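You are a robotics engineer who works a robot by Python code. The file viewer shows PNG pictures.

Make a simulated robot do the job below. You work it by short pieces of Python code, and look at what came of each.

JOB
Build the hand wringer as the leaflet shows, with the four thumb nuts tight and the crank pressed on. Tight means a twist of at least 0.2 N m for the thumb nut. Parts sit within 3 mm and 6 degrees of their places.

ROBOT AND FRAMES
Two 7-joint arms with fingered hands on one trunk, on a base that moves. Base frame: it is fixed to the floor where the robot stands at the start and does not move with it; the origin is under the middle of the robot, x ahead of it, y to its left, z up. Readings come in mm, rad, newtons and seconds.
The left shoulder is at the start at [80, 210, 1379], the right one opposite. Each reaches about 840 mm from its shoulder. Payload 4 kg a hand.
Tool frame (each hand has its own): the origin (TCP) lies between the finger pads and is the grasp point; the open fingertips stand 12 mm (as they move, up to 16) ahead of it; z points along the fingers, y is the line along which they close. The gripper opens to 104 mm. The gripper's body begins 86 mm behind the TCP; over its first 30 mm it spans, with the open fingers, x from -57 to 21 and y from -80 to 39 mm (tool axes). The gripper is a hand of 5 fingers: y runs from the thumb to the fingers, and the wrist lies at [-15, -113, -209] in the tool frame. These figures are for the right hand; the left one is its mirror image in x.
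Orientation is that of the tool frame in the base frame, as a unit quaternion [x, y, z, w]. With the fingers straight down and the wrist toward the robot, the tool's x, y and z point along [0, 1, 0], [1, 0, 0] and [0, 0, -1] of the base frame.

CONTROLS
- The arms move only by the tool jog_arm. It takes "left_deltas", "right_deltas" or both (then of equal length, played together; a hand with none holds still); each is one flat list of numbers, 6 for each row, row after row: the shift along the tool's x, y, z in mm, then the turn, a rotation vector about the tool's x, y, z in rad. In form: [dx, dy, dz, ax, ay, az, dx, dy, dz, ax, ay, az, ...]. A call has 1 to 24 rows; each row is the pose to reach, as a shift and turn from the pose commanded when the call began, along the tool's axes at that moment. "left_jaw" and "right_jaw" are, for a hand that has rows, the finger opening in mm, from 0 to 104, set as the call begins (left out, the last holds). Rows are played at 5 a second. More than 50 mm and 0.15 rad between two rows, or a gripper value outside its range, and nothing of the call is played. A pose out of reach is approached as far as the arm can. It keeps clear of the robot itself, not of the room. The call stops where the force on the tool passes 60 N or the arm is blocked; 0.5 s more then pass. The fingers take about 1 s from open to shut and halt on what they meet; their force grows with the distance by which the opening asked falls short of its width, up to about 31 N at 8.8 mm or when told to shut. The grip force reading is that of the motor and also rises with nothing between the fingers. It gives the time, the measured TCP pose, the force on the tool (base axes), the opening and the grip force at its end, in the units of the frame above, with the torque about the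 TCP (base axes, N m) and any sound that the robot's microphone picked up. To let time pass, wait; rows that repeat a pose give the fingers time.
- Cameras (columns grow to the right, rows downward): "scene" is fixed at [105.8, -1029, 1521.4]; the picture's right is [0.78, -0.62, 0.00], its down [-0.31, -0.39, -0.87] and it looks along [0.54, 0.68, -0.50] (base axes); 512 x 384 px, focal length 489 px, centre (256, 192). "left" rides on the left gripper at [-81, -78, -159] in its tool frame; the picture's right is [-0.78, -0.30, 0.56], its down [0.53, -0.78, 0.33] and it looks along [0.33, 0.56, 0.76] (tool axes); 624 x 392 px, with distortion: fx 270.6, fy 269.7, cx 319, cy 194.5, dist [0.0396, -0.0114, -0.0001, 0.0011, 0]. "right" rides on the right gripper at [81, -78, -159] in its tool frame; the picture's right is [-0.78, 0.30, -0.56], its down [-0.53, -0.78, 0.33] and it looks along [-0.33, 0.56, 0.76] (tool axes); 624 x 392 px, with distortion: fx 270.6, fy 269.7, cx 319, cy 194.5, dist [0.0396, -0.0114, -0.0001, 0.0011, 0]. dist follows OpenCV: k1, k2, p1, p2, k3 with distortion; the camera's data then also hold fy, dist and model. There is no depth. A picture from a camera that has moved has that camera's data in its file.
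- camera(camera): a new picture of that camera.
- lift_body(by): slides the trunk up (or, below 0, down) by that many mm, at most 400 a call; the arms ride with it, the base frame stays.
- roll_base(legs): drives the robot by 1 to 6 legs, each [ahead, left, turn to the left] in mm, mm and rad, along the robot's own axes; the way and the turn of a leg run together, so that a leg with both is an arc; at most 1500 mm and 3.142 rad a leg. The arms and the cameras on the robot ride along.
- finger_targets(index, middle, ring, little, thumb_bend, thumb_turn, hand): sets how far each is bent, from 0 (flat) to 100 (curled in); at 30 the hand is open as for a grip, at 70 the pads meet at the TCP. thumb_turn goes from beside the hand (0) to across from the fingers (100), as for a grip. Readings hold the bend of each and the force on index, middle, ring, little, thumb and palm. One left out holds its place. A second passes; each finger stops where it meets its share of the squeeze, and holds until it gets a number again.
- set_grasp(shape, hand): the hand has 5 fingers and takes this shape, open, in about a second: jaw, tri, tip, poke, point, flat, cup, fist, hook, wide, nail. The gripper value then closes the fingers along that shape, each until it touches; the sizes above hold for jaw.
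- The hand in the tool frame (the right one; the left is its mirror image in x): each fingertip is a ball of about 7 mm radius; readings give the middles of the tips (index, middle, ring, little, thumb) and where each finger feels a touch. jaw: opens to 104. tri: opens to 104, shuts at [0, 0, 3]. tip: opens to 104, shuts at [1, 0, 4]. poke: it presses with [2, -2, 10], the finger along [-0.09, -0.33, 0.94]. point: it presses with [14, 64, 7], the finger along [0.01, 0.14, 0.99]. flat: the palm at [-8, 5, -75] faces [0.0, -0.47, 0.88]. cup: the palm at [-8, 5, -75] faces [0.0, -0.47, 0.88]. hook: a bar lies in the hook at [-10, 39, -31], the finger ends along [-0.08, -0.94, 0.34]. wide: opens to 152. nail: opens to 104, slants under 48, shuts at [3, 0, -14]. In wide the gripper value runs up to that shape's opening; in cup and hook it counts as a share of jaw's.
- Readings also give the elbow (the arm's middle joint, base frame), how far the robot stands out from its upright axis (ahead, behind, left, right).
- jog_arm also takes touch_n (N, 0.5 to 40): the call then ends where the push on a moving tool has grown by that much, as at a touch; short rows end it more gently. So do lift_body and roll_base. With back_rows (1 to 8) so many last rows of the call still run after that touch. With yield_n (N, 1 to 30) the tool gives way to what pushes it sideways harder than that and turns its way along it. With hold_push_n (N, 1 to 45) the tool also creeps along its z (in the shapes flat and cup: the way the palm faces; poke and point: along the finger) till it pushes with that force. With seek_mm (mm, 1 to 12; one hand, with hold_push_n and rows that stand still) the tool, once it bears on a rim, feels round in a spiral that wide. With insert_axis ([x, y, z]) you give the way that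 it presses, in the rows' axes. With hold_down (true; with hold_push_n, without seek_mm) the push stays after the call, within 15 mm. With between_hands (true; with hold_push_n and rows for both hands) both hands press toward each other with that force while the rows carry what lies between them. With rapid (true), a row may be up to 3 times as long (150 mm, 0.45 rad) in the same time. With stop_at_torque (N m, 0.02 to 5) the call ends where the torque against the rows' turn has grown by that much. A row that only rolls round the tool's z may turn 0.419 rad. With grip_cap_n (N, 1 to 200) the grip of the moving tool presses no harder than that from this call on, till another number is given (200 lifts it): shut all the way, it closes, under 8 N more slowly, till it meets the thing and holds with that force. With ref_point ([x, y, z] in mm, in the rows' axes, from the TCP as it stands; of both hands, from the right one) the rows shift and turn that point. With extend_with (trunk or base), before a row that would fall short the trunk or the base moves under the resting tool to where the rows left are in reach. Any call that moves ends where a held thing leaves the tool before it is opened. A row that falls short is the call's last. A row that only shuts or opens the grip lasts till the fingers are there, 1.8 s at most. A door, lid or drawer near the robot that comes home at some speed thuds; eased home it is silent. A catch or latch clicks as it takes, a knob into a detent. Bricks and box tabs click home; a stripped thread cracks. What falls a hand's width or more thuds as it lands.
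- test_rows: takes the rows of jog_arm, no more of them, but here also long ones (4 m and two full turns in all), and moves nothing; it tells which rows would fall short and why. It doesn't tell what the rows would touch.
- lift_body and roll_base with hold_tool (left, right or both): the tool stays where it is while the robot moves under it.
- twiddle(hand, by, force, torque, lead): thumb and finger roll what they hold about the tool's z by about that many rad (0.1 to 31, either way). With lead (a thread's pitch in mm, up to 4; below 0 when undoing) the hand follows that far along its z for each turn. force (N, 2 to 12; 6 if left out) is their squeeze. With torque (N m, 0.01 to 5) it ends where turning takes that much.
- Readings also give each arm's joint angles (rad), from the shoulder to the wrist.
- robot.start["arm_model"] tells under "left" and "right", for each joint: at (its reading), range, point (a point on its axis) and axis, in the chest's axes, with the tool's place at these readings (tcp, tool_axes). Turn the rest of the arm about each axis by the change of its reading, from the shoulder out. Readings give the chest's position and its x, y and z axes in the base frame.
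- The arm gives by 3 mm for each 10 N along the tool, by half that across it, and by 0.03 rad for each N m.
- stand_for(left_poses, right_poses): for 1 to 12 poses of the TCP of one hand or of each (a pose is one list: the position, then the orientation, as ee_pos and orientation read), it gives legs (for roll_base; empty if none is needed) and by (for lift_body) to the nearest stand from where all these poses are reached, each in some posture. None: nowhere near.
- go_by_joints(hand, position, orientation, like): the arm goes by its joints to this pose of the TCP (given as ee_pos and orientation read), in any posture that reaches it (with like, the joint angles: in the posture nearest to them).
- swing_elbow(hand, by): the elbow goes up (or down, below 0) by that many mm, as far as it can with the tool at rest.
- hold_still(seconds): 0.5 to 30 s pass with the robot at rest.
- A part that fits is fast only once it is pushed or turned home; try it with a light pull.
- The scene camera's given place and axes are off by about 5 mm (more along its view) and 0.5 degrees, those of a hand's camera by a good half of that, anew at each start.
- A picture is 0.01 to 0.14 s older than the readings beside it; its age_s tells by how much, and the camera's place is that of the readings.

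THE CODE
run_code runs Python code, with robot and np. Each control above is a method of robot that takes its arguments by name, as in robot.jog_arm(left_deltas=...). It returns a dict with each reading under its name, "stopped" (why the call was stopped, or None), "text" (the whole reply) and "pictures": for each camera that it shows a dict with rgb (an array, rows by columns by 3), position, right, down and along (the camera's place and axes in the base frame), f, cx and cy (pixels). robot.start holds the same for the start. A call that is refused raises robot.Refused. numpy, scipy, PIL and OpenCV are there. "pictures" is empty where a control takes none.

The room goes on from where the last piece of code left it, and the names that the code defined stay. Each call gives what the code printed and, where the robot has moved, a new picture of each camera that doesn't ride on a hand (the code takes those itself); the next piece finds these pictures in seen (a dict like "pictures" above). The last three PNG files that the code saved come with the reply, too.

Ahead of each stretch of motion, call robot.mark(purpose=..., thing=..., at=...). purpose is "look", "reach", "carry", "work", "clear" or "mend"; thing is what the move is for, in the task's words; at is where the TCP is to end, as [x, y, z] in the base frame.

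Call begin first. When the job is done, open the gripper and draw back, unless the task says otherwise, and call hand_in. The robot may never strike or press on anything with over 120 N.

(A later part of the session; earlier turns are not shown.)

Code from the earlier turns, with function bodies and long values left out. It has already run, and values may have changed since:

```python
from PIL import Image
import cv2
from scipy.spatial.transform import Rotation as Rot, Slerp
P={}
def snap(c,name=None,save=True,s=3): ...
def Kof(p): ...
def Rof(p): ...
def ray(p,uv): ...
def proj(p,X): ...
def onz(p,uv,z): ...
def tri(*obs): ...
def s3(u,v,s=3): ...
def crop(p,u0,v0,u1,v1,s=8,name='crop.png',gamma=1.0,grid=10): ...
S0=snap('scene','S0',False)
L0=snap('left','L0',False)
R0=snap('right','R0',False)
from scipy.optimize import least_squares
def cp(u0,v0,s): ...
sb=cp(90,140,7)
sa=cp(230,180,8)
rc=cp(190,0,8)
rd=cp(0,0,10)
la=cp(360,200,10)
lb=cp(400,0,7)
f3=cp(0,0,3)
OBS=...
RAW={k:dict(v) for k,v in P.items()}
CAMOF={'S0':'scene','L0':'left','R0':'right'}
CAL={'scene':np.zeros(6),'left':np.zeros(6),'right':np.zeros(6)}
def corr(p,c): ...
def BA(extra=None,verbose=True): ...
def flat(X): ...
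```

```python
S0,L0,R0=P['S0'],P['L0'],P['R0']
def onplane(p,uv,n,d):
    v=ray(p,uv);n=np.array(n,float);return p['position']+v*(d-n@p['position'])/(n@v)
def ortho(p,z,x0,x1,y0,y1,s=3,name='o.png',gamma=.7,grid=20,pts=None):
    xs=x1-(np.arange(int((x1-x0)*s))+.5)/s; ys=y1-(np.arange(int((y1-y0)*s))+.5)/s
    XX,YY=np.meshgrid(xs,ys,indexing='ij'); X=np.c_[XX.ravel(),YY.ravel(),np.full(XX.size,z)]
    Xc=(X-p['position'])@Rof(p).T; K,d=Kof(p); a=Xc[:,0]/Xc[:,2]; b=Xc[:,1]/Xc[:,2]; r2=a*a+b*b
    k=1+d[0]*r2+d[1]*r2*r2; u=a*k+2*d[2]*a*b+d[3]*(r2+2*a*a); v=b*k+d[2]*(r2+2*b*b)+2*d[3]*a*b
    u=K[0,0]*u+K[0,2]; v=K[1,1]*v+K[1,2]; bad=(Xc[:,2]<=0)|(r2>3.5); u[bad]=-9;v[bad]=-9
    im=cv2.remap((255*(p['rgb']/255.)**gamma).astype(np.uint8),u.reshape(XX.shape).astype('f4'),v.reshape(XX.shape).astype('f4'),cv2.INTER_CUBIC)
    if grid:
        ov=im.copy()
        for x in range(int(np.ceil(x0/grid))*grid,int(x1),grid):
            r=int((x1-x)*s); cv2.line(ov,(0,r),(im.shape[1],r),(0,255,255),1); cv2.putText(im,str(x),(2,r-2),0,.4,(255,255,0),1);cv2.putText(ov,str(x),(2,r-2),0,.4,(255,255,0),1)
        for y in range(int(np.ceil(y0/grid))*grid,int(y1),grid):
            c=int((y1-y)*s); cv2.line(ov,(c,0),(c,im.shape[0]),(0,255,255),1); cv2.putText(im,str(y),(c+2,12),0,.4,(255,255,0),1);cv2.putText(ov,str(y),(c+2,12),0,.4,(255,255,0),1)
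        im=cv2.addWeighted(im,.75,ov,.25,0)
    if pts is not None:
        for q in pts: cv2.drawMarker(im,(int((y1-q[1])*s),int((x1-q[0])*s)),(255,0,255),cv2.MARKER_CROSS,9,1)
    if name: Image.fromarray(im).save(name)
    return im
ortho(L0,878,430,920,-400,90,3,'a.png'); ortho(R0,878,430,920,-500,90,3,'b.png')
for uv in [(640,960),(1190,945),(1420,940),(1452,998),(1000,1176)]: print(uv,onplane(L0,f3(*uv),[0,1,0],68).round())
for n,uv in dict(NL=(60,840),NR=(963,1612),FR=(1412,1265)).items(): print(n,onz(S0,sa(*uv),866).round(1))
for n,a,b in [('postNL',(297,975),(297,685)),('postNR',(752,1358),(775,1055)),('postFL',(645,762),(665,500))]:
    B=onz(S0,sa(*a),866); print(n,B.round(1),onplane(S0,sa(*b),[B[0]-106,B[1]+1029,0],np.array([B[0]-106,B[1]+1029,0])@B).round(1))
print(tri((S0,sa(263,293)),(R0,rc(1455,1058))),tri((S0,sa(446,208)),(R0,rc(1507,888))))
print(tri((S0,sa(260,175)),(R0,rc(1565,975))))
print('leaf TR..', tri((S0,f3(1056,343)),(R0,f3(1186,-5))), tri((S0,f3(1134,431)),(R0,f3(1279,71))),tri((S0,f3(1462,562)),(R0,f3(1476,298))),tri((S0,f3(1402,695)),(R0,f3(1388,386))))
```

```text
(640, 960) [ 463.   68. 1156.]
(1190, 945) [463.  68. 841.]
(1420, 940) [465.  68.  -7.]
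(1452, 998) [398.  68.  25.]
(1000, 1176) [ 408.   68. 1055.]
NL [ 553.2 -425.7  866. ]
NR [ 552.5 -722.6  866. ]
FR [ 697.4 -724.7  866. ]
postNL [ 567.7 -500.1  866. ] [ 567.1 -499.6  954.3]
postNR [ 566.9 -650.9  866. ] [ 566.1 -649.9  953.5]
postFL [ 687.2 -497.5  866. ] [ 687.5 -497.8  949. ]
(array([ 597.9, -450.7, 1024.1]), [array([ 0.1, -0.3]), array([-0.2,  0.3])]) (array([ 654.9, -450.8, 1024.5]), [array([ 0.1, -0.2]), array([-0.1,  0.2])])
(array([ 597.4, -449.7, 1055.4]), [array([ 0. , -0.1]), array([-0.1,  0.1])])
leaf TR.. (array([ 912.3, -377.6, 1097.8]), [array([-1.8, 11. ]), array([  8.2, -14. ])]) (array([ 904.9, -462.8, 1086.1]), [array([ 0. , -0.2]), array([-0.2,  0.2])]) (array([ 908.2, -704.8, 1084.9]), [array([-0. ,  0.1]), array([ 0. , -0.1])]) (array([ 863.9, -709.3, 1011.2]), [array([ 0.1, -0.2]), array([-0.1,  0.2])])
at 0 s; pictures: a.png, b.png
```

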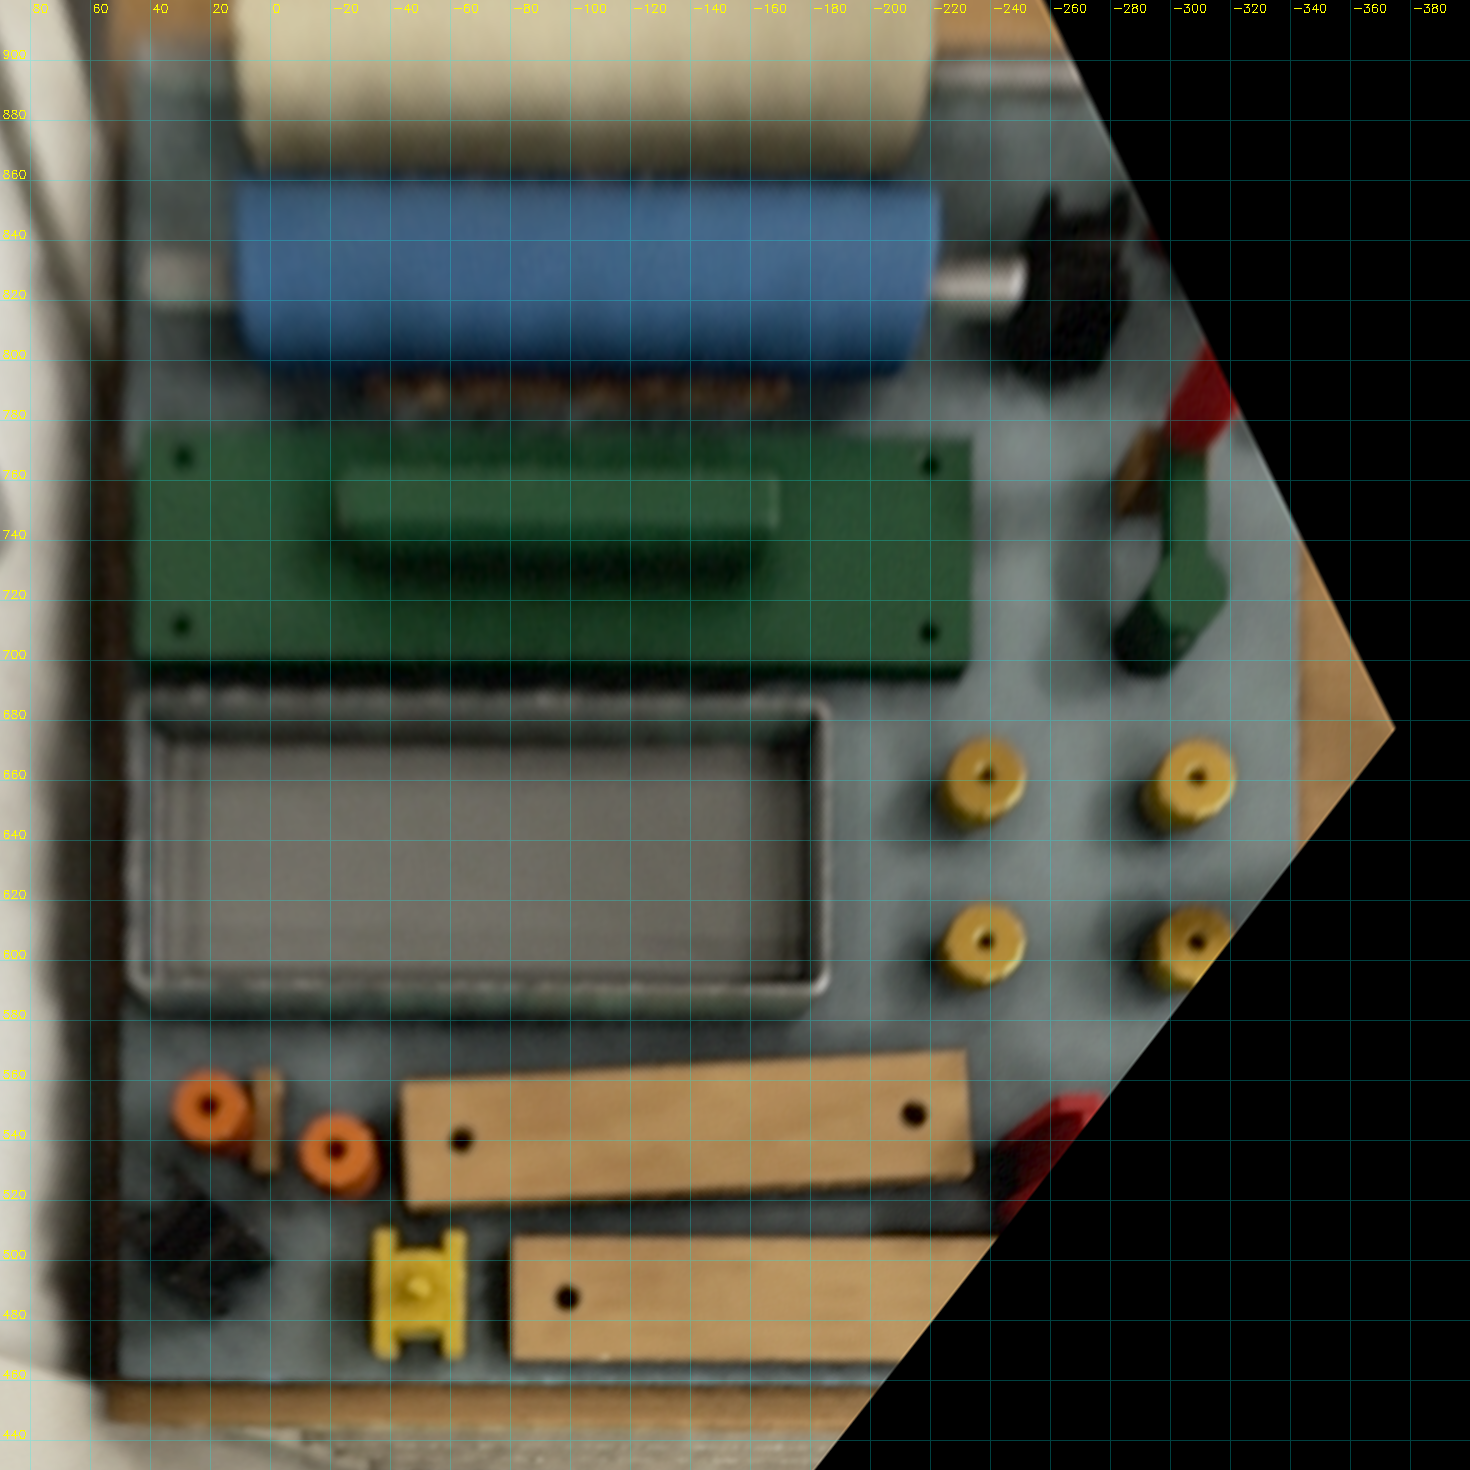

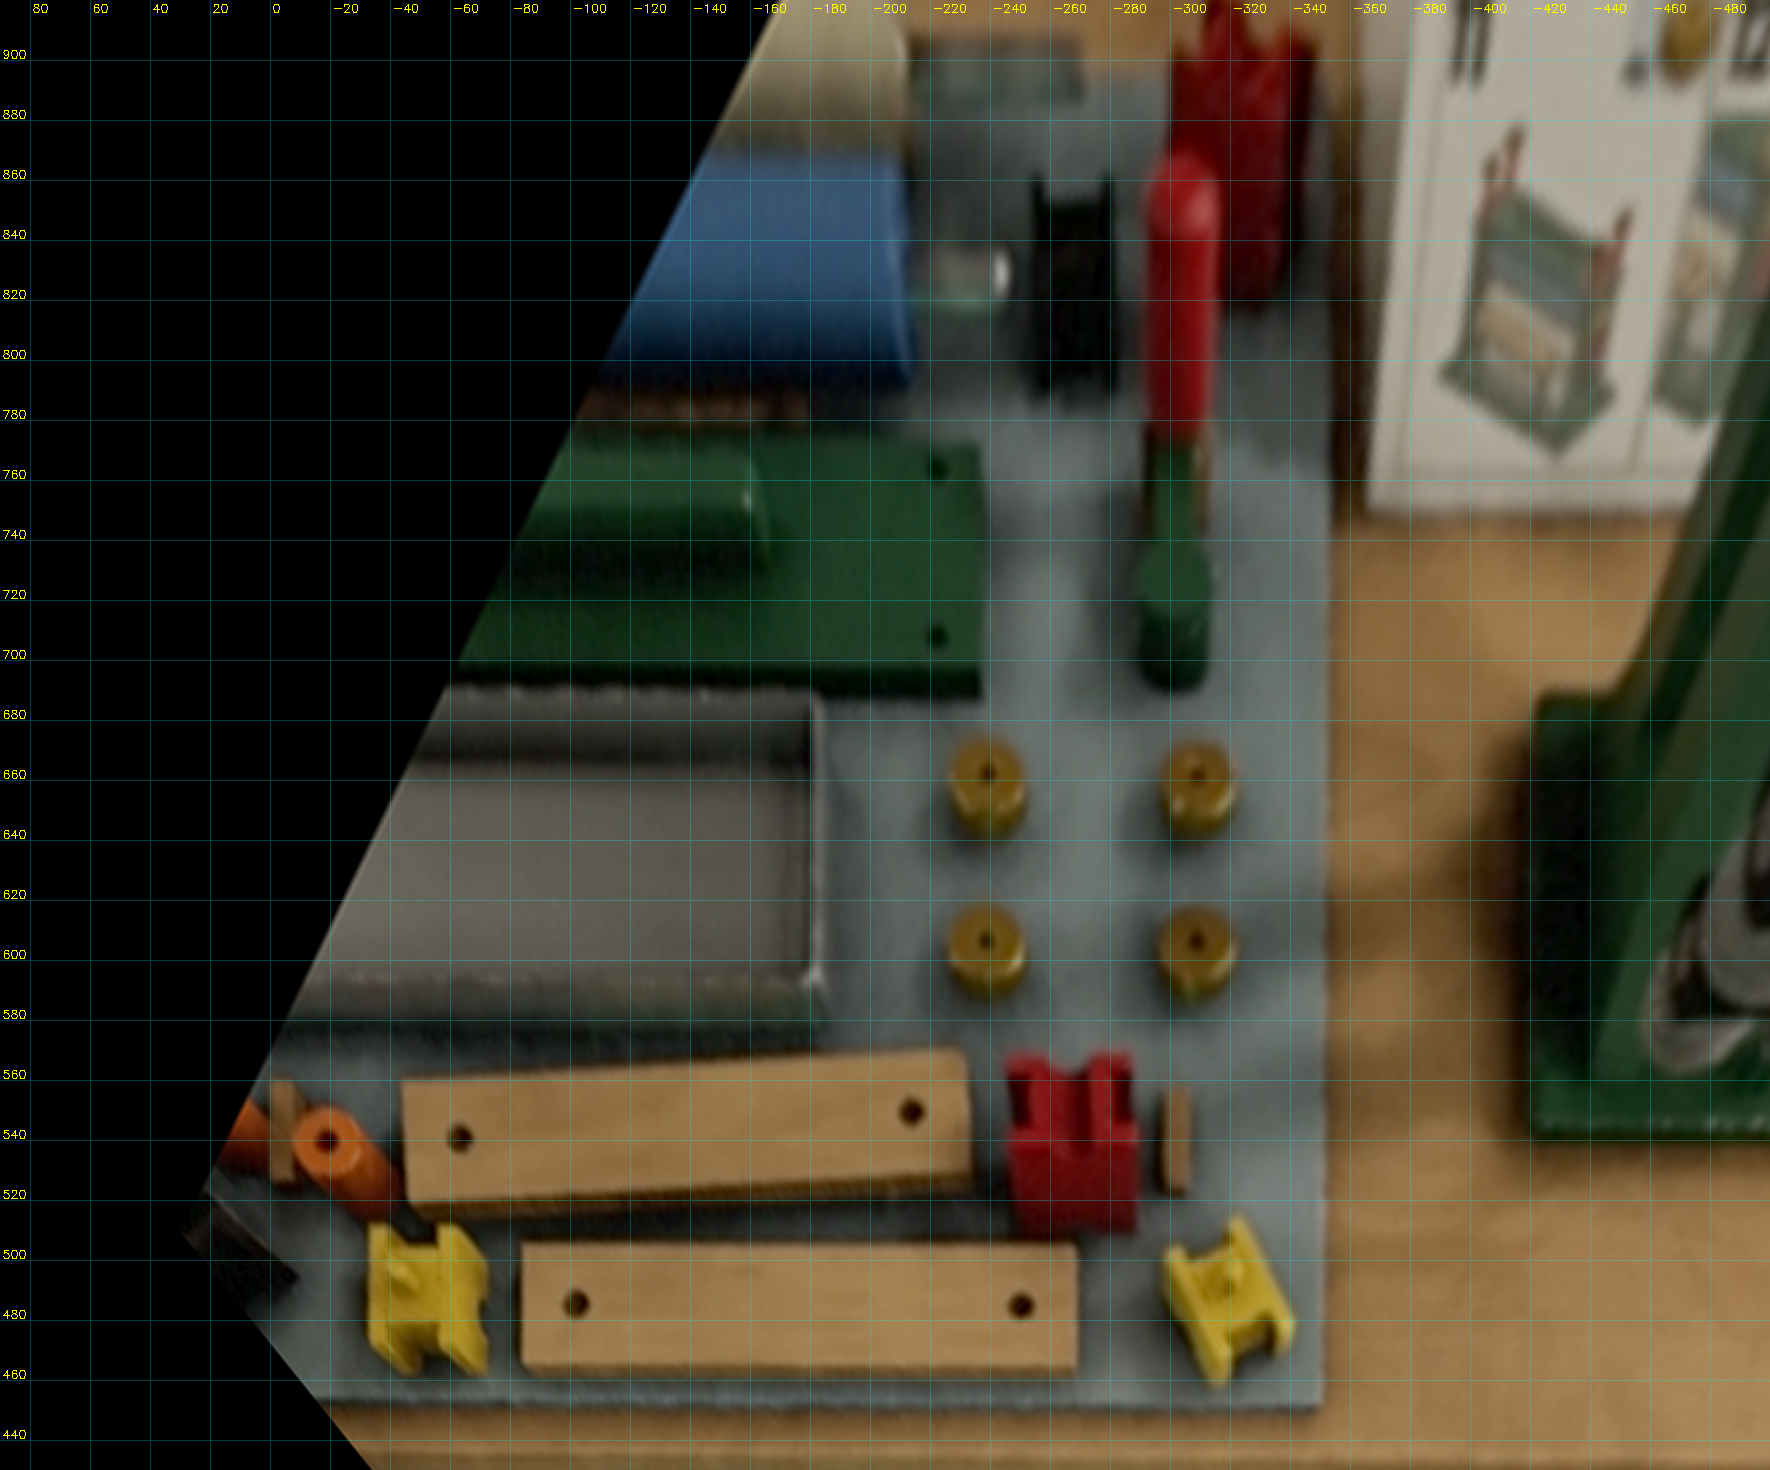

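```python
sr=tri((S0,sa(1113,862)),(S0,sa(1113,862.1)))
for n,uv in dict(NRs=(1113,862),FRs=(1303,742)).items(): print(n,onz(S0,sa(*uv),1024.3).round(1))
for n,uv in dict(a=(1037,858),b=(1100,880),c=(1178,848),d=(1214,752),e=(1272,778),f=(1357,735),La=(205,290),Lb=(243,318),Lc=(328,285),Ld=(382,222),Le=(412,232),Lf=(507,197)).items(): print(n,onz(S0,sa(*uv),1024.3).round(1))
for n,uv in dict(slotN=(1123,1273),slotF=(1207,1203),footN=(955,1510),footF=(1330,1235),knee=(1032,1345)).items(): print(n,onplane(S0,sa(*uv),[0,1,0],-710).round(1))
for n,uv in dict(slotF=(407,620),slotN=(325,668),footN=(183,865)).items(): print('L',n,onplane(S0,sa(*uv),[0,1,0],-459).round(1))
for n,uv in dict(postNLsh=(297,735),postNRsh=(772,1102)).items(): print(n,onplane(S0,sa(*uv),[1,0,0],567).round(1))
print('table',[onz(S0,f3(*uv),856).round() for uv in [(272,625),(700,1100),(1260,1150),(1535,880),(775,447),(1395,1020)]])
print('door',[onz(L0,f3(*uv),5).round() for uv in [(1362,1075),(1230,1176),(1450,998),(1425,940)]])
print('base',[onz(R0,f3(*uv),250).round() for uv in [(0,805),(165,865),(200,1075),(140,1176)]],[onz(L0,f3(*uv),250).round() for uv in [(1500,1165),(1715,1097),(1872,1150)]])
for n in ['b1L','b1R','b2L','b2R']: print(n,tri(*[(P[i],uv) for i,uv in OBS[n].items()]))
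crop(S0,0,0,160,230,7,'a.png',gamma=.7)
crop(L0,375,245,430,300,20,'b.png',gamma=.35)
crop(S0,100,180,150,230,20,'c.png',gamma=.4)
```

```text
NRs [ 595.  -702.6 1024.3]
FRs [ 651.1 -703.7 1024.3]
a [ 584.9 -692.7 1024.3]
b [ 589.2 -704.2 1024.3]
c [ 607.6 -707.8 1024.3]
d [ 635.3 -694.5 1024.3]
e [ 637.7 -706.5 1024.3]
f [ 661.  -709.1 1024.3]
La [ 587.4 -442.  1024.3]
Lb [ 586.7 -456.6 1024.3]
Lc [ 610.7 -458.5 1024.3]
Ld [ 638.5 -446.  1024.3]
Le [ 641.  -453.9 1024.3]
Lf [ 669.1 -456.7 1024.3]
slotN [ 609.  -710.   911.9]
slotF [ 635.5 -710.   914.2]
footN [ 563.  -710.   876.1]
footF [ 686.9 -710.   870.3]
knee [ 581.1 -710.   910.8]
L slotF [ 638.3 -459.   913. ]
L slotN [ 611.2 -459.   911.6]
L footN [ 565.9 -459.   873.4]
postNLsh [ 567.  -499.9  939.9]
postNRsh [ 567.  -649.5  939.6]
table [array([449.,  53., 856.]), array([ 431., -574.,  856.]), array([ 643., -792.,  856.]), array([ 965., -782.,  856.]), array([1001.,   51.,  856.]), array([ 783., -788.,  856.])]
door [array([355., 212.,   5.]), array([302., 426.,   5.]), array([398.,  72.,   5.]), array([462.,  61.,   5.])]
base [array([253.,  -3., 250.]), array([ 254., -125.,  250.]), array([ 125., -250.,  250.]), array([  56., -259.,  250.])] [array([273.,  83., 250.]), array([277., -97., 250.]), array([ 222., -165.,  250.])]
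b1L (array([539. , -64.1, 880.6]), [array([-0.1,  0.2]), array([-0.1, -0.4]), array([ 0.1, -0.1])])
b1R (array([ 547.9, -214.1,  879.9]), [array([-0.1,  0.1]), array([ 0.1, -0.2]), array([0., 0.])])
b2L (array([488.1, -99.7, 873.9]), [array([-0. ,  0.1]), array([-0.1, -0.4]), array([0.2, 0.1])])
b2R (array([ 487.5, -249.9,  873.7]), [array([-0.1,  0.1]), array([ 0.1, -0.2])])
at 0 s; pictures: a.png, b.png, c.png
```

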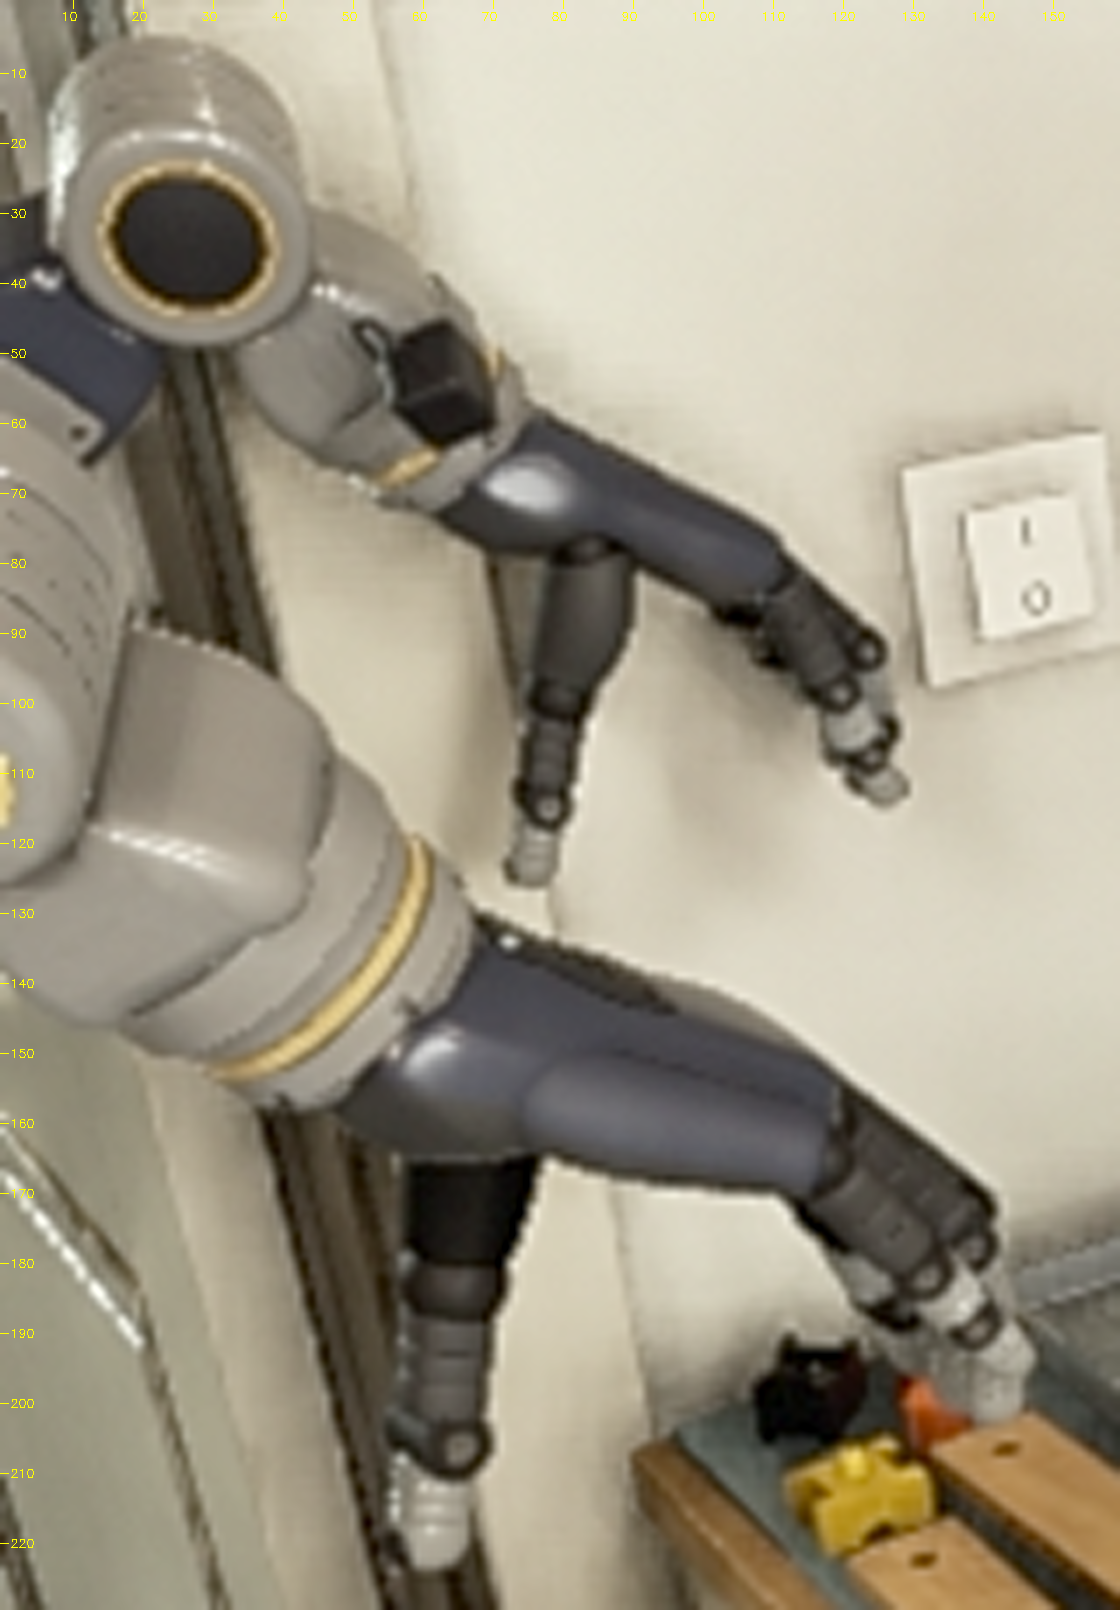

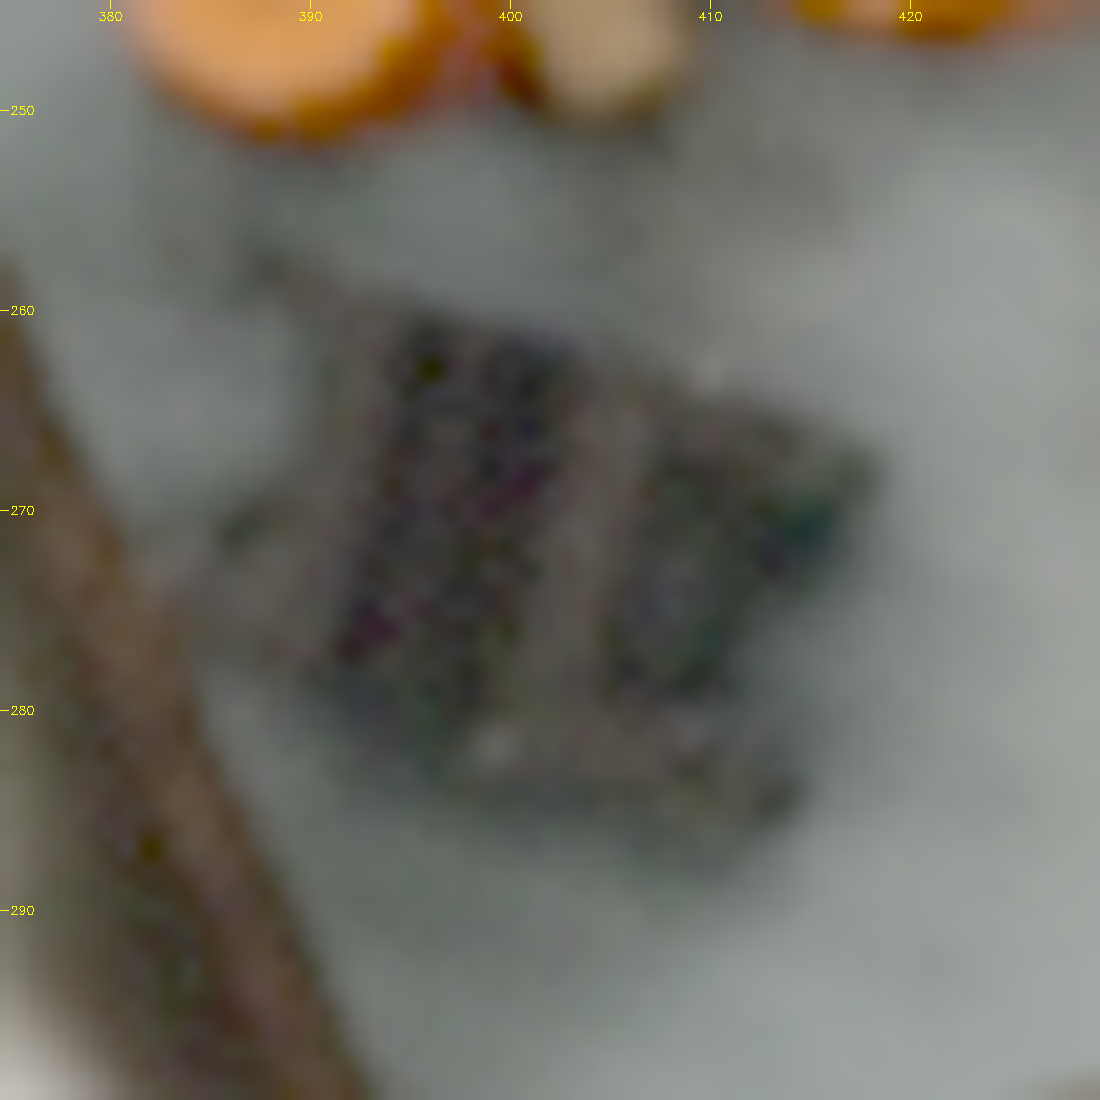

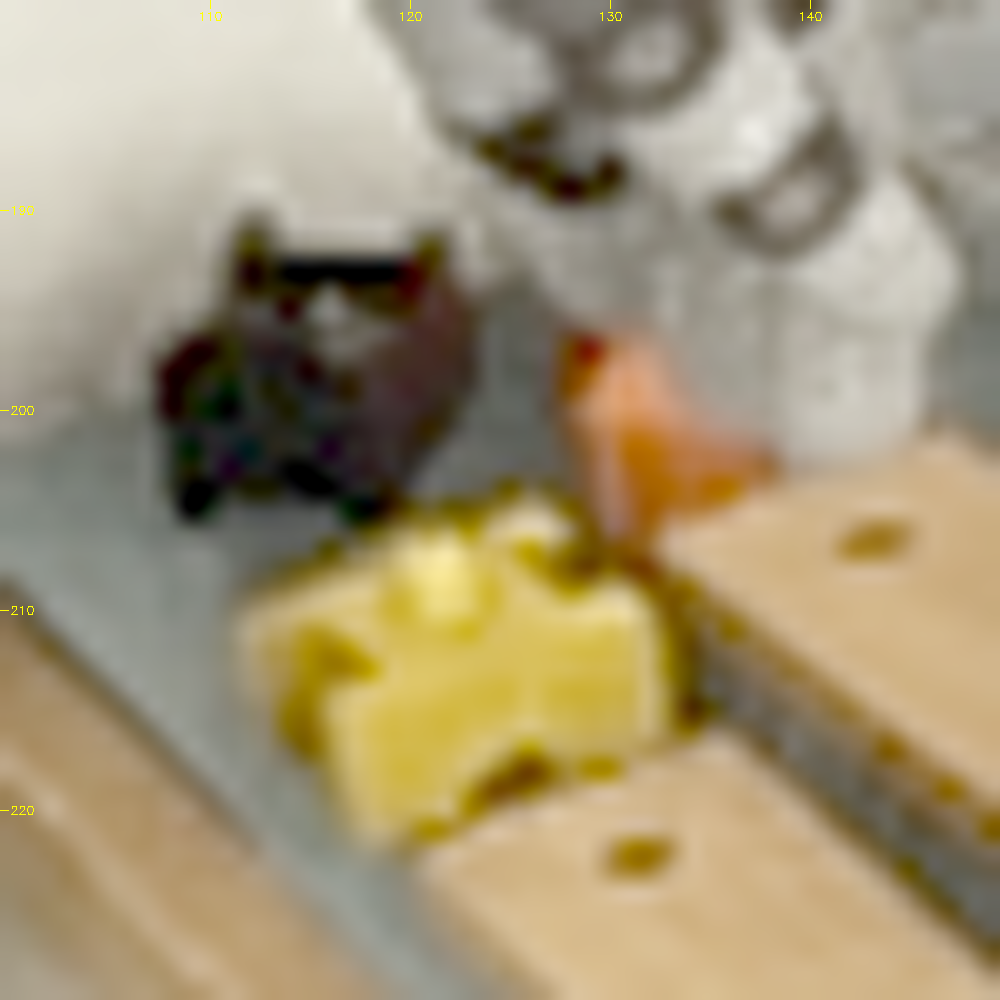

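```python
def rect(p,O,U,V,u0,u1,v0,v1,s=4,name='o.png',gamma=.7,grid=20,pts=None):
    # picture of plane O+u*U+v*V ; u to the right, v upward
    O,U,V=map(lambda a:np.array(a,float),(O,U,V))
    us=u0+(np.arange(int((u1-u0)*s))+.5)/s; vs=v1-(np.arange(int((v1-v0)*s))+.5)/s
    VV,UU=np.meshgrid(vs,us,indexing='ij'); X=O+UU.reshape(-1,1)*U+VV.reshape(-1,1)*V
    Xc=(X-p['position'])@Rof(p).T; K,d=Kof(p); a=Xc[:,0]/Xc[:,2]; b=Xc[:,1]/Xc[:,2]; r2=a*a+b*b
    k=1+d[0]*r2+d[1]*r2*r2; u=a*k+2*d[2]*a*b+d[3]*(r2+2*a*a); v=b*k+d[2]*(r2+2*b*b)+2*d[3]*a*b
    u=K[0,0]*u+K[0,2]; v=K[1,1]*v+K[1,2]; bad=(Xc[:,2]<=0)|(r2>3.5); u[bad]=-9;v[bad]=-9
    im=cv2.remap((255*(p['rgb']/255.)**gamma).astype(np.uint8),u.reshape(UU.shape).astype('f4'),v.reshape(UU.shape).astype('f4'),cv2.INTER_CUBIC)
    if grid:
        ov=im.copy()
        for x in range(int(np.ceil(v0/grid))*grid,int(v1),grid):
            r=int((v1-x)*s); cv2.line(ov,(0,r),(im.shape[1],r),(0,255,255),1)
            for I in(im,ov): cv2.putText(I,str(x),(2,r-2),0,.4,(255,0,0),1)
        for y in range(int(np.ceil(u0/grid))*grid,int(u1),grid):
            c=int((y-u0)*s); cv2.line(ov,(c,0),(c,im.shape[0]),(0,255,255),1)
            for I in(im,ov): cv2.putText(I,str(y),(c+2,12),0,.4,(255,0,0),1)
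        im=cv2.addWeighted(im,.7,ov,.3,0)
    if pts is not None:
        for q in pts: cv2.drawMarker(im,(int((q[0]-u0)*s),int((v1-q[1])*s)),(255,0,255),cv2.MARKER_CROSS,11,1)
    if name: Image.fromarray(im).save(name)
    return im
st=robot.start
rect(S0,np.array(st['left_ee_pos'])+[0,-3,0],[1,0,0],[0,0,1],-180,100,-30,270,4,'a.png',pts=[(58,-3),(-59,-2),(-113,209)])
rect(S0,np.array(st['right_ee_pos'])+[0,0,0],[1,0,0],[0,0,1],-180,100,-30,270,4,'b.png',pts=[(58,-3),(-59,-2),(-113,209)])
for h,im in(('left',L0),('right',R0)):
    R=Rot.from_quat(st[h+'_orientation']).as_matrix(); T=np.array(st[h+'_ee_pos'])+np.array(st[h+'_fingertips'])@R.T
    print(h,(proj(im,T)*3+1).round(),(proj(S0,T)*3+1).round())
```

```text
left [[ 922.  533.]
 [ 878.  565.]
 [ 826.  587.]
 [ 744.  607.]
 [1059.  985.]] [[369. 334.]
 [360. 328.]
 [352. 317.]
 [336. 291.]
 [219. 367.]]
right [[ 987.  551.]
 [1032.  582.]
 [1087.  607.]
 [1171.  621.]
 [ 850. 1016.]] [[383. 578.]
 [399. 590.]
 [414. 596.]
 [420. 578.]
 [173. 656.]]
at 0 s; pictures: a.png, b.png
```

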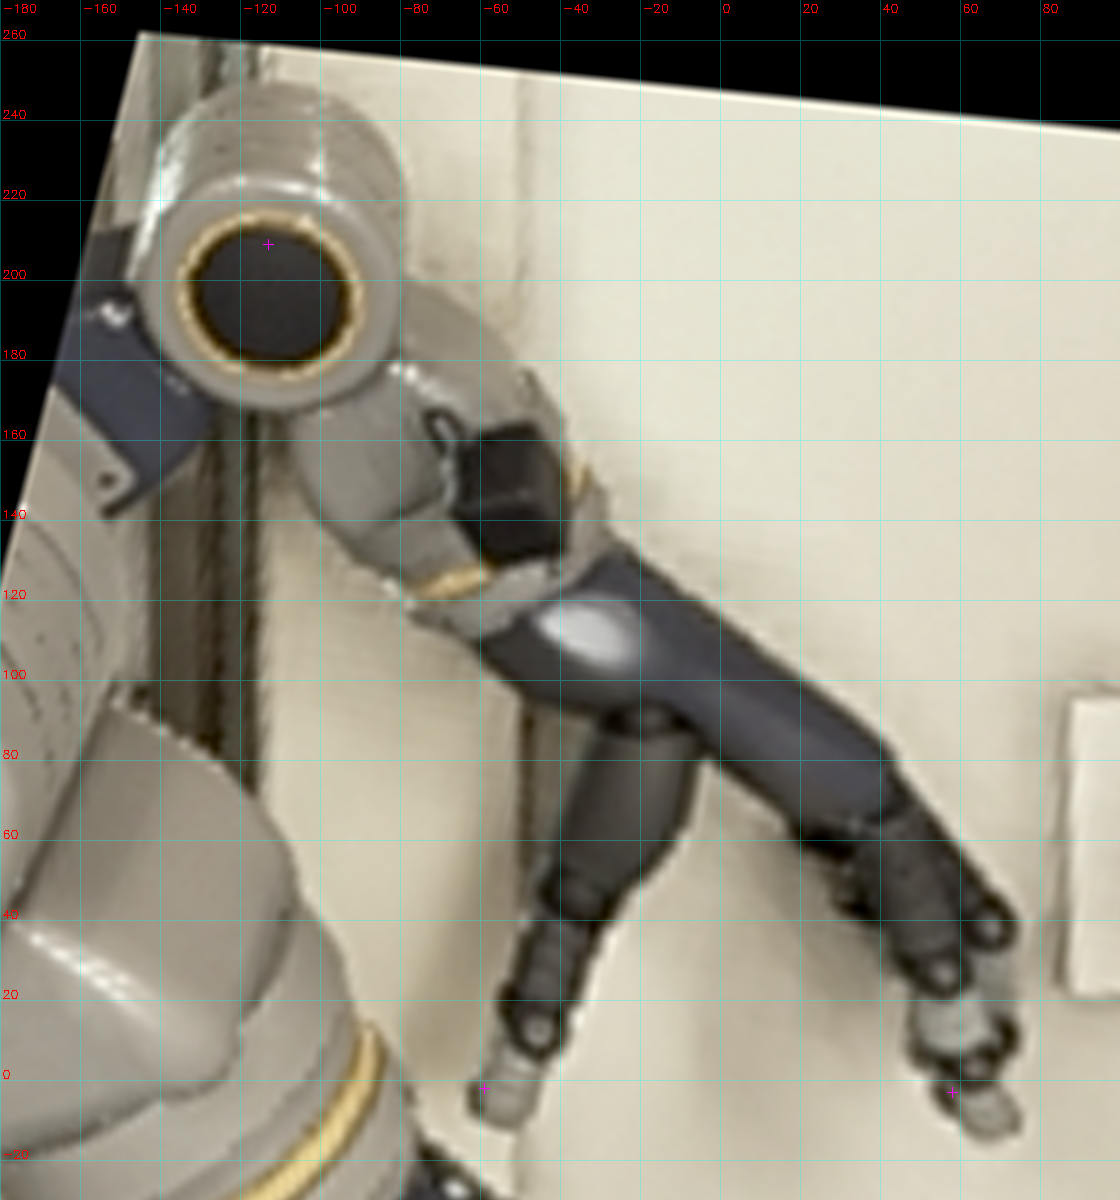

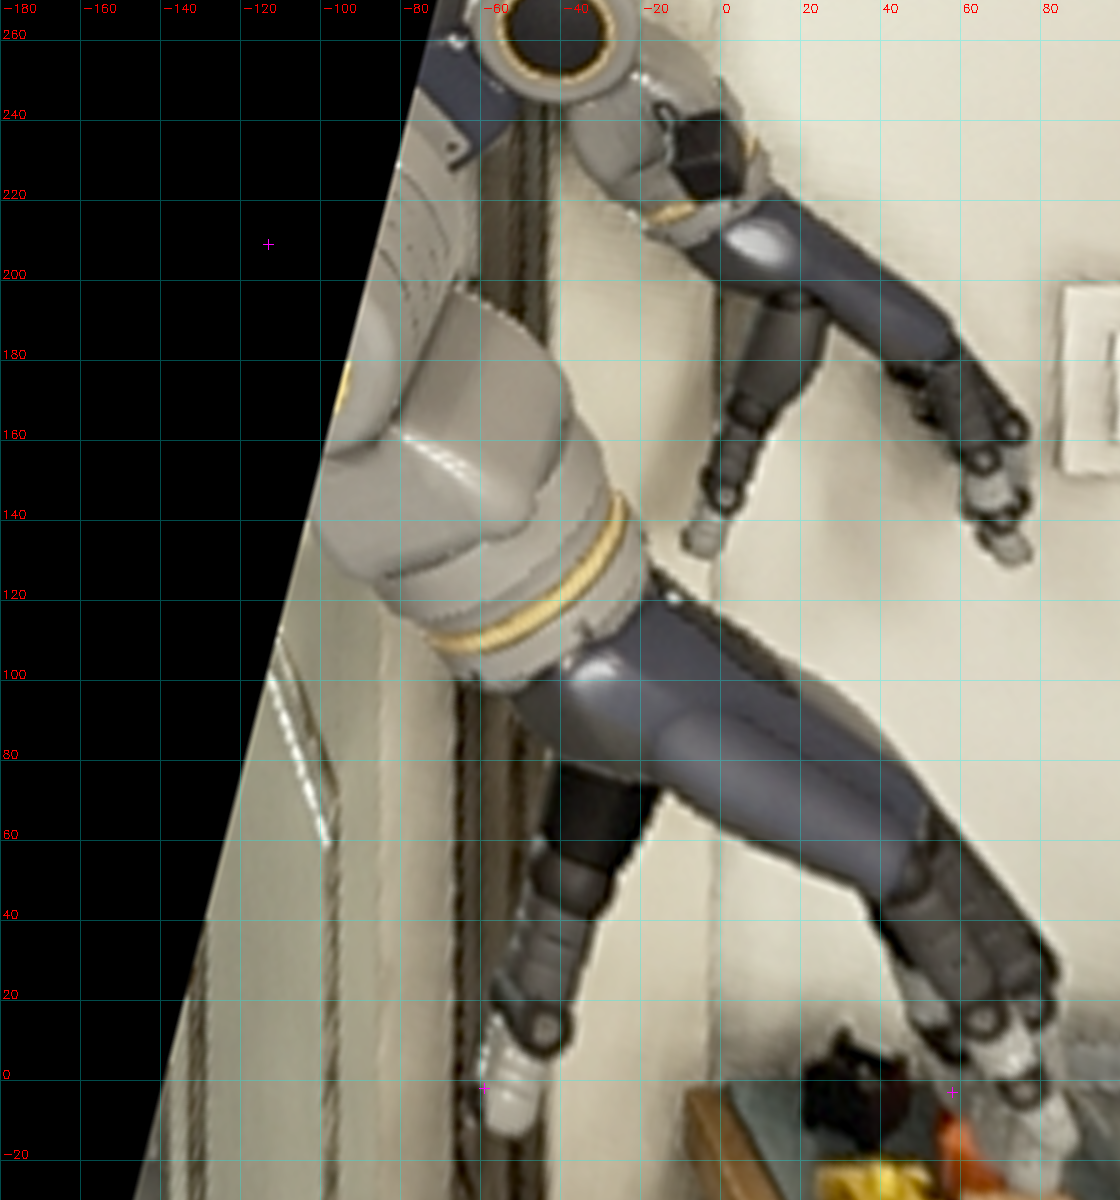

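```python
AM=robot.start['arm_model']
def fk(h,q,full=False):
    m=AM[h]; R=np.eye(3); t=np.zeros(3); pts=[];axs=[]
    for i in range(7):
        a=np.array(m['axis'][i]);a=a/np.linalg.norm(a);p=np.array(m['point'][i])
        pts.append(R@p+t); axs.append(R@a)
        Ri=Rot.from_rotvec(a*(q[i]-m['at'][i])).as_matrix()
        t=R@(p-Ri@p)+t; R=R@Ri
    T=R@np.array(m['tcp'])+t; RT=R@np.array(m['tool_axes']).T
    return (T,RT,np.array(pts),np.array(axs)) if full else (T,RT)
def ori(yaw=0,pitch=0,roll=0):
    # yaw: direction of tool y in base (deg); pitch: about tool x (+ = wrist goes down to the thumb side); roll: about tool y (+ = body leans to tool -x)
    R0_=np.array([[0,1,0],[1,0,0],[0,0,-1.]]).T
    return Rot.from_euler('z',yaw,degrees=True).as_matrix()@R0_@Rot.from_euler('y',roll,degrees=True).as_matrix()@Rot.from_euler('x',-pitch,degrees=True).as_matrix()
print(ori(0,20,0)@[-15,-113,-209],ori(0,0,20)@[-15,-113,-209])
def ik(h,pos,R,chest,q0=None,n=60,head=0):
    m=AM[h]; lo,hi=np.array(m['range']).T; q=np.array(m['at'] if q0 is None else q0,float)
    Rc=Rot.from_euler('z',head).as_matrix(); pos=Rc.T@(np.array(pos,float)-chest); R=Rc.T@R; mid=(lo+hi)/2
    for it in range(n):
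        T,RT,pts,axs=fk(h,q,True)
        e=np.r_[(pos-T)/300,Rot.from_matrix(R@RT.T).as_rotvec()]
        J=np.vstack([np.cross(axs,T-pts).T/300,axs.T])
        Ji=J.T@np.linalg.inv(J@J.T+2e-3*np.eye(6))
        g=-((q-mid)/(hi-lo)*2)**5*0.5
        dq=Ji@e+(np.eye(7)-np.linalg.pinv(J)@J)@g*(it<n-10)
        dq*=min(1,.3/np.abs(dq).max()); q=np.clip(q+dq,lo,hi)
    T,RT,pts,axs=fk(h,q,True)
    return q,np.linalg.norm(pos-T)+300*np.linalg.norm(Rot.from_matrix(R@RT.T).as_rotvec()),np.minimum(q-lo,hi-q).min(),Rc@pts[3]+chest
poses={'tray':([636,-69,880],ori()),'trayP':([626,-575,885],ori()),'trayHi':([626,-575,1090],ori()),'cream':([870,-100,885],ori(0,10)),'blk1':([503,22,875],ori(135,15,-10)),'blk1b':([503,22,875],ori(-40,0,35)),'blk2':([810,-265,875],ori(90)),'blk2m':([810,-265,875],ori(-90)),'red2':([850,-320,890],ori(90)),
'or1':([551,20,878],ori(80,20)),'y1':([489,-49,872],ori(90)),'b2':([488,-175,870],ori()),'Lup':([626,-450,1080],ori(90)),'Rup':([626,-701,1080],ori(90)),'RupM':([626,-701,1000],ori(-90)),'RupB':([626,-701,930],ori(-90,10,58)),'LupB':([626,-450,930],ori(90,10,-58)),'nutR':([655,-701,1060],ori(30))}
for h,by in(('right',-170),('right',-260),('left',-400)):
  for dz in(-60,-150):
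    ch=np.array([130,by,1379+dz]); print(h,ch)
    print('  ',{k:(int(r[1]),round(float(r[2]),2)) for k,(p,R) in poses.items() for r in [ik(h,p,R,ch)]})
```

```text
[-177.6674761   -15.          157.74748155] [-113.          -85.57759927  191.26545559]
right [ 130 -170 1319]
   {'tray': (0, 0.76), 'trayP': (0, 0.82), 'trayHi': (0, 0.53), 'cream': (51, 0.0), 'blk1': (0, 0.61), 'blk1b': (0, 0.44), 'blk2': (361, 0.0), 'blk2m': (484, 0.0), 'red2': (507, 0.0), 'or1': (0, 1.09), 'y1': (0, 0.88), 'b2': (0, 0.79), 'Lup': (0, 0.43), 'Rup': (181, 0.0), 'RupM': (0, 0.65), 'RupB': (0, 1.05), 'LupB': (0, 0.31), 'nutR': (0, 0.55)}
right [ 130 -170 1229]
   {'tray': (0, 0.53), 'trayP': (0, 0.58), 'trayHi': (0, 0.53), 'cream': (4, 0.0), 'blk1': (0, 0.65), 'blk1b': (0, 0.36), 'blk2': (304, 0.0), 'blk2m': (358, 0.0), 'red2': (457, 0.0), 'or1': (0, 1.1), 'y1': (0, 0.78), 'b2': (0, 0.42), 'Lup': (0, 0.32), 'Rup': (208, 0.0), 'RupM': (0, 0.69), 'RupB': (0, 0.9), 'LupB': (0, 0.47), 'nutR': (0, 0.49)}
right [ 130 -260 1319]
   {'tray': (0, 0.68), 'trayP': (0, 0.86), 'trayHi': (0, 0.54), 'cream': (153, 0.0), 'blk1': (89, 0.0), 'blk1b': (0, 0.25), 'blk2': (371, 0.0), 'blk2m': (545, 0.0), 'red2': (483, 0.0), 'or1': (0, 0.79), 'y1': (0, 1.04), 'b2': (0, 0.57), 'Lup': (0, 0.53), 'Rup': (0, 0.19), 'RupM': (0, 0.65), 'RupB': (0, 0.71), 'LupB': (0, 0.38), 'nutR': (0, 0.61)}
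right [ 130 -260 1229]
   {'tray': (0, 0.59), 'trayP': (0, 0.58), 'trayHi': (0, 0.62), 'cream': (141, 0.0), 'blk1': (0, 0.47), 'blk1b': (0, 0.19), 'blk2': (345, 0.0), 'blk2m': (503, 0.0), 'red2': (448, 0.0), 'or1': (0, 1.06), 'y1': (0, 0.87), 'b2': (0, 0.33), 'Lup': (0, 0.43), 'Rup': (0, 0.07), 'RupM': (0, 0.7), 'RupB': (0, 0.76), 'LupB': (0, 0.57), 'nutR': (0, 0.58)}
left [ 130 -400 1319]
   {'tray': (0, 0.85), 'trayP': (0, 0.81), 'trayHi': (0, 0.55), 'cream': (0, 0.36), 'blk1': (0, 0.55), 'blk1b': (0, 0.73), 'blk2': (365, 0.0), 'blk2m': (364, 0.0), 'red2': (585, 0.0), 'or1': (0, 0.72), 'y1': (0, 0.38), 'b2': (0, 0.58), 'Lup': (0, 0.17), 'Rup': (713, 0.0), 'RupM': (1, 0.0), 'RupB': (0, 0.81), 'LupB': (30, 0.0), 'nutR': (372, 0.0)}
left [ 130 -400 1229]
   {'tray': (0, 0.56), 'trayP': (0, 0.65), 'trayHi': (0, 0.54), 'cream': (0, 0.68), 'blk1': (0, 0.53), 'blk1b': (0, 0.6), 'blk2': (289, 0.0), 'blk2m': (290, 0.0), 'red2': (503, 0.0), 'or1': (0, 0.61), 'y1': (0, 0.5), 'b2': (0, 0.33), 'Lup': (0, 0.05), 'Rup': (740, 0.0), 'RupM': (0, 0.23), 'RupB': (0, 1.07), 'LupB': (0, 0.21), 'nutR': (388, 0.0)}
at 0 s; pictures: none, as the robot has not moved
```

```python
print([onz(R0,f3(*uv),0).round() for uv in [(185,645),(790,922),(115,685),(1180,915)]])
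print([onplane(R0,f3(*uv),[0,1,0],40).round() for uv in [(185,635),(130,545),(80,465),(15,335)]])
print('blue jR',tri((L0,lb(388,182)),(R0,rc(722,337))))
print('blue jL',tri((L0,f3(968,390)),(S0,sb(858,152))))
print('cream jR',tri((R0,rc(877,290)),(S0,sb(1505,370))))
print('crank top',tri((R0,rc(918,448)),(S0,sa(385,122))))
print('hub top',tri((R0,rc(748,675)),(L0,lb(955,180))))
print('rib end',tri((R0,rc(335,215)),(L0,lb(235,578)),(S0,sb(1003,368))))
print('y1 pin',tri((R0,rd(548,462)),(L0,la(968,574)),(S0,sb(222,472))))
print('y2 pin',tri((R0,rc(420,1340)),(S0,sb(636,833))))
print('red1',tri((R0,rc(440,1028)),(S0,sb(725,672))),tri((R0,rc(268,912)),(S0,sb(665,635)),(L0,lb(1535,790))))
print('red2',tri((R0,rc(1085,468)),(S0,sa(665,110))))
rect(R0,[0,0,885],[0,-1,0],[1,0,0],200,380,680,920,6,'a.png',gamma=.45)
rect(L0,[0,0,885],[0,-1,0],[1,0,0],200,380,680,920,6,'b.png',gamma=.45)
rect(L0,[0,0,884],[0,-1,0],[1,0,0],-70,80,450,600,8,'c.png',gamma=.45,grid=10)
```

```text
[array([465.,  54.,   0.]), array([ 465., -789.,    0.]), array([397.,  74.,   0.]), array([  798., -1593.,     0.])]
[array([461.,  40.,  78.]), array([458.,  40., 356.]), array([456.,  40., 515.]), array([460.,  40., 673.])]
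blue jR (array([ 815.6, -244.8,  887.1]), [array([-0., -0.]), array([-0.,  0.])])
blue jL (array([819.1,  36. , 880.5]), [array([1.4, 2. ]), array([ 0.9, -1.4])])
cream jR (array([ 892.6, -269. ,  881.3]), [array([ 0., -0.]), array([-0.,  0.])])
crank top (array([ 769.4, -301.5,  934.5]), [array([ 0.3, -0.6]), array([-0.2,  0.5])])
hub top (array([ 713.3, -299. ,  889.6]), [array([ 0.4, -0.3]), array([-0. ,  0.8])])
rib end (array([ 740.3, -164.4,  892.5]), [array([0.1, 0.6]), array([-0.3, -0. ]), array([-0.1, -0.2])])
y1 pin (array([488.4, -50.5, 892.5]), [array([ 0.9, -0.1]), array([-0.3, -0.1]), array([-0.4,  0.2])])
y2 pin (array([ 489.2, -317.2,  895.5]), [array([ 0.8, -1.2]), array([-0.8,  0.9])])
red1 (array([ 542.2, -286.8,  913.1]), [array([ 0.4, -0.7]), array([-0.4,  0.5])]) (array([ 541.1, -253.6,  912.8]), [array([3.2, 1.3]), array([-0.6, -0.8]), array([-3.6,  3.7])])
red2 (array([ 842.9, -341.7,  923.1]), [array([ 1.5, -3. ]), array([-0.9,  2.7])])
at 0 s; pictures: a.png, b.png, c.png
```

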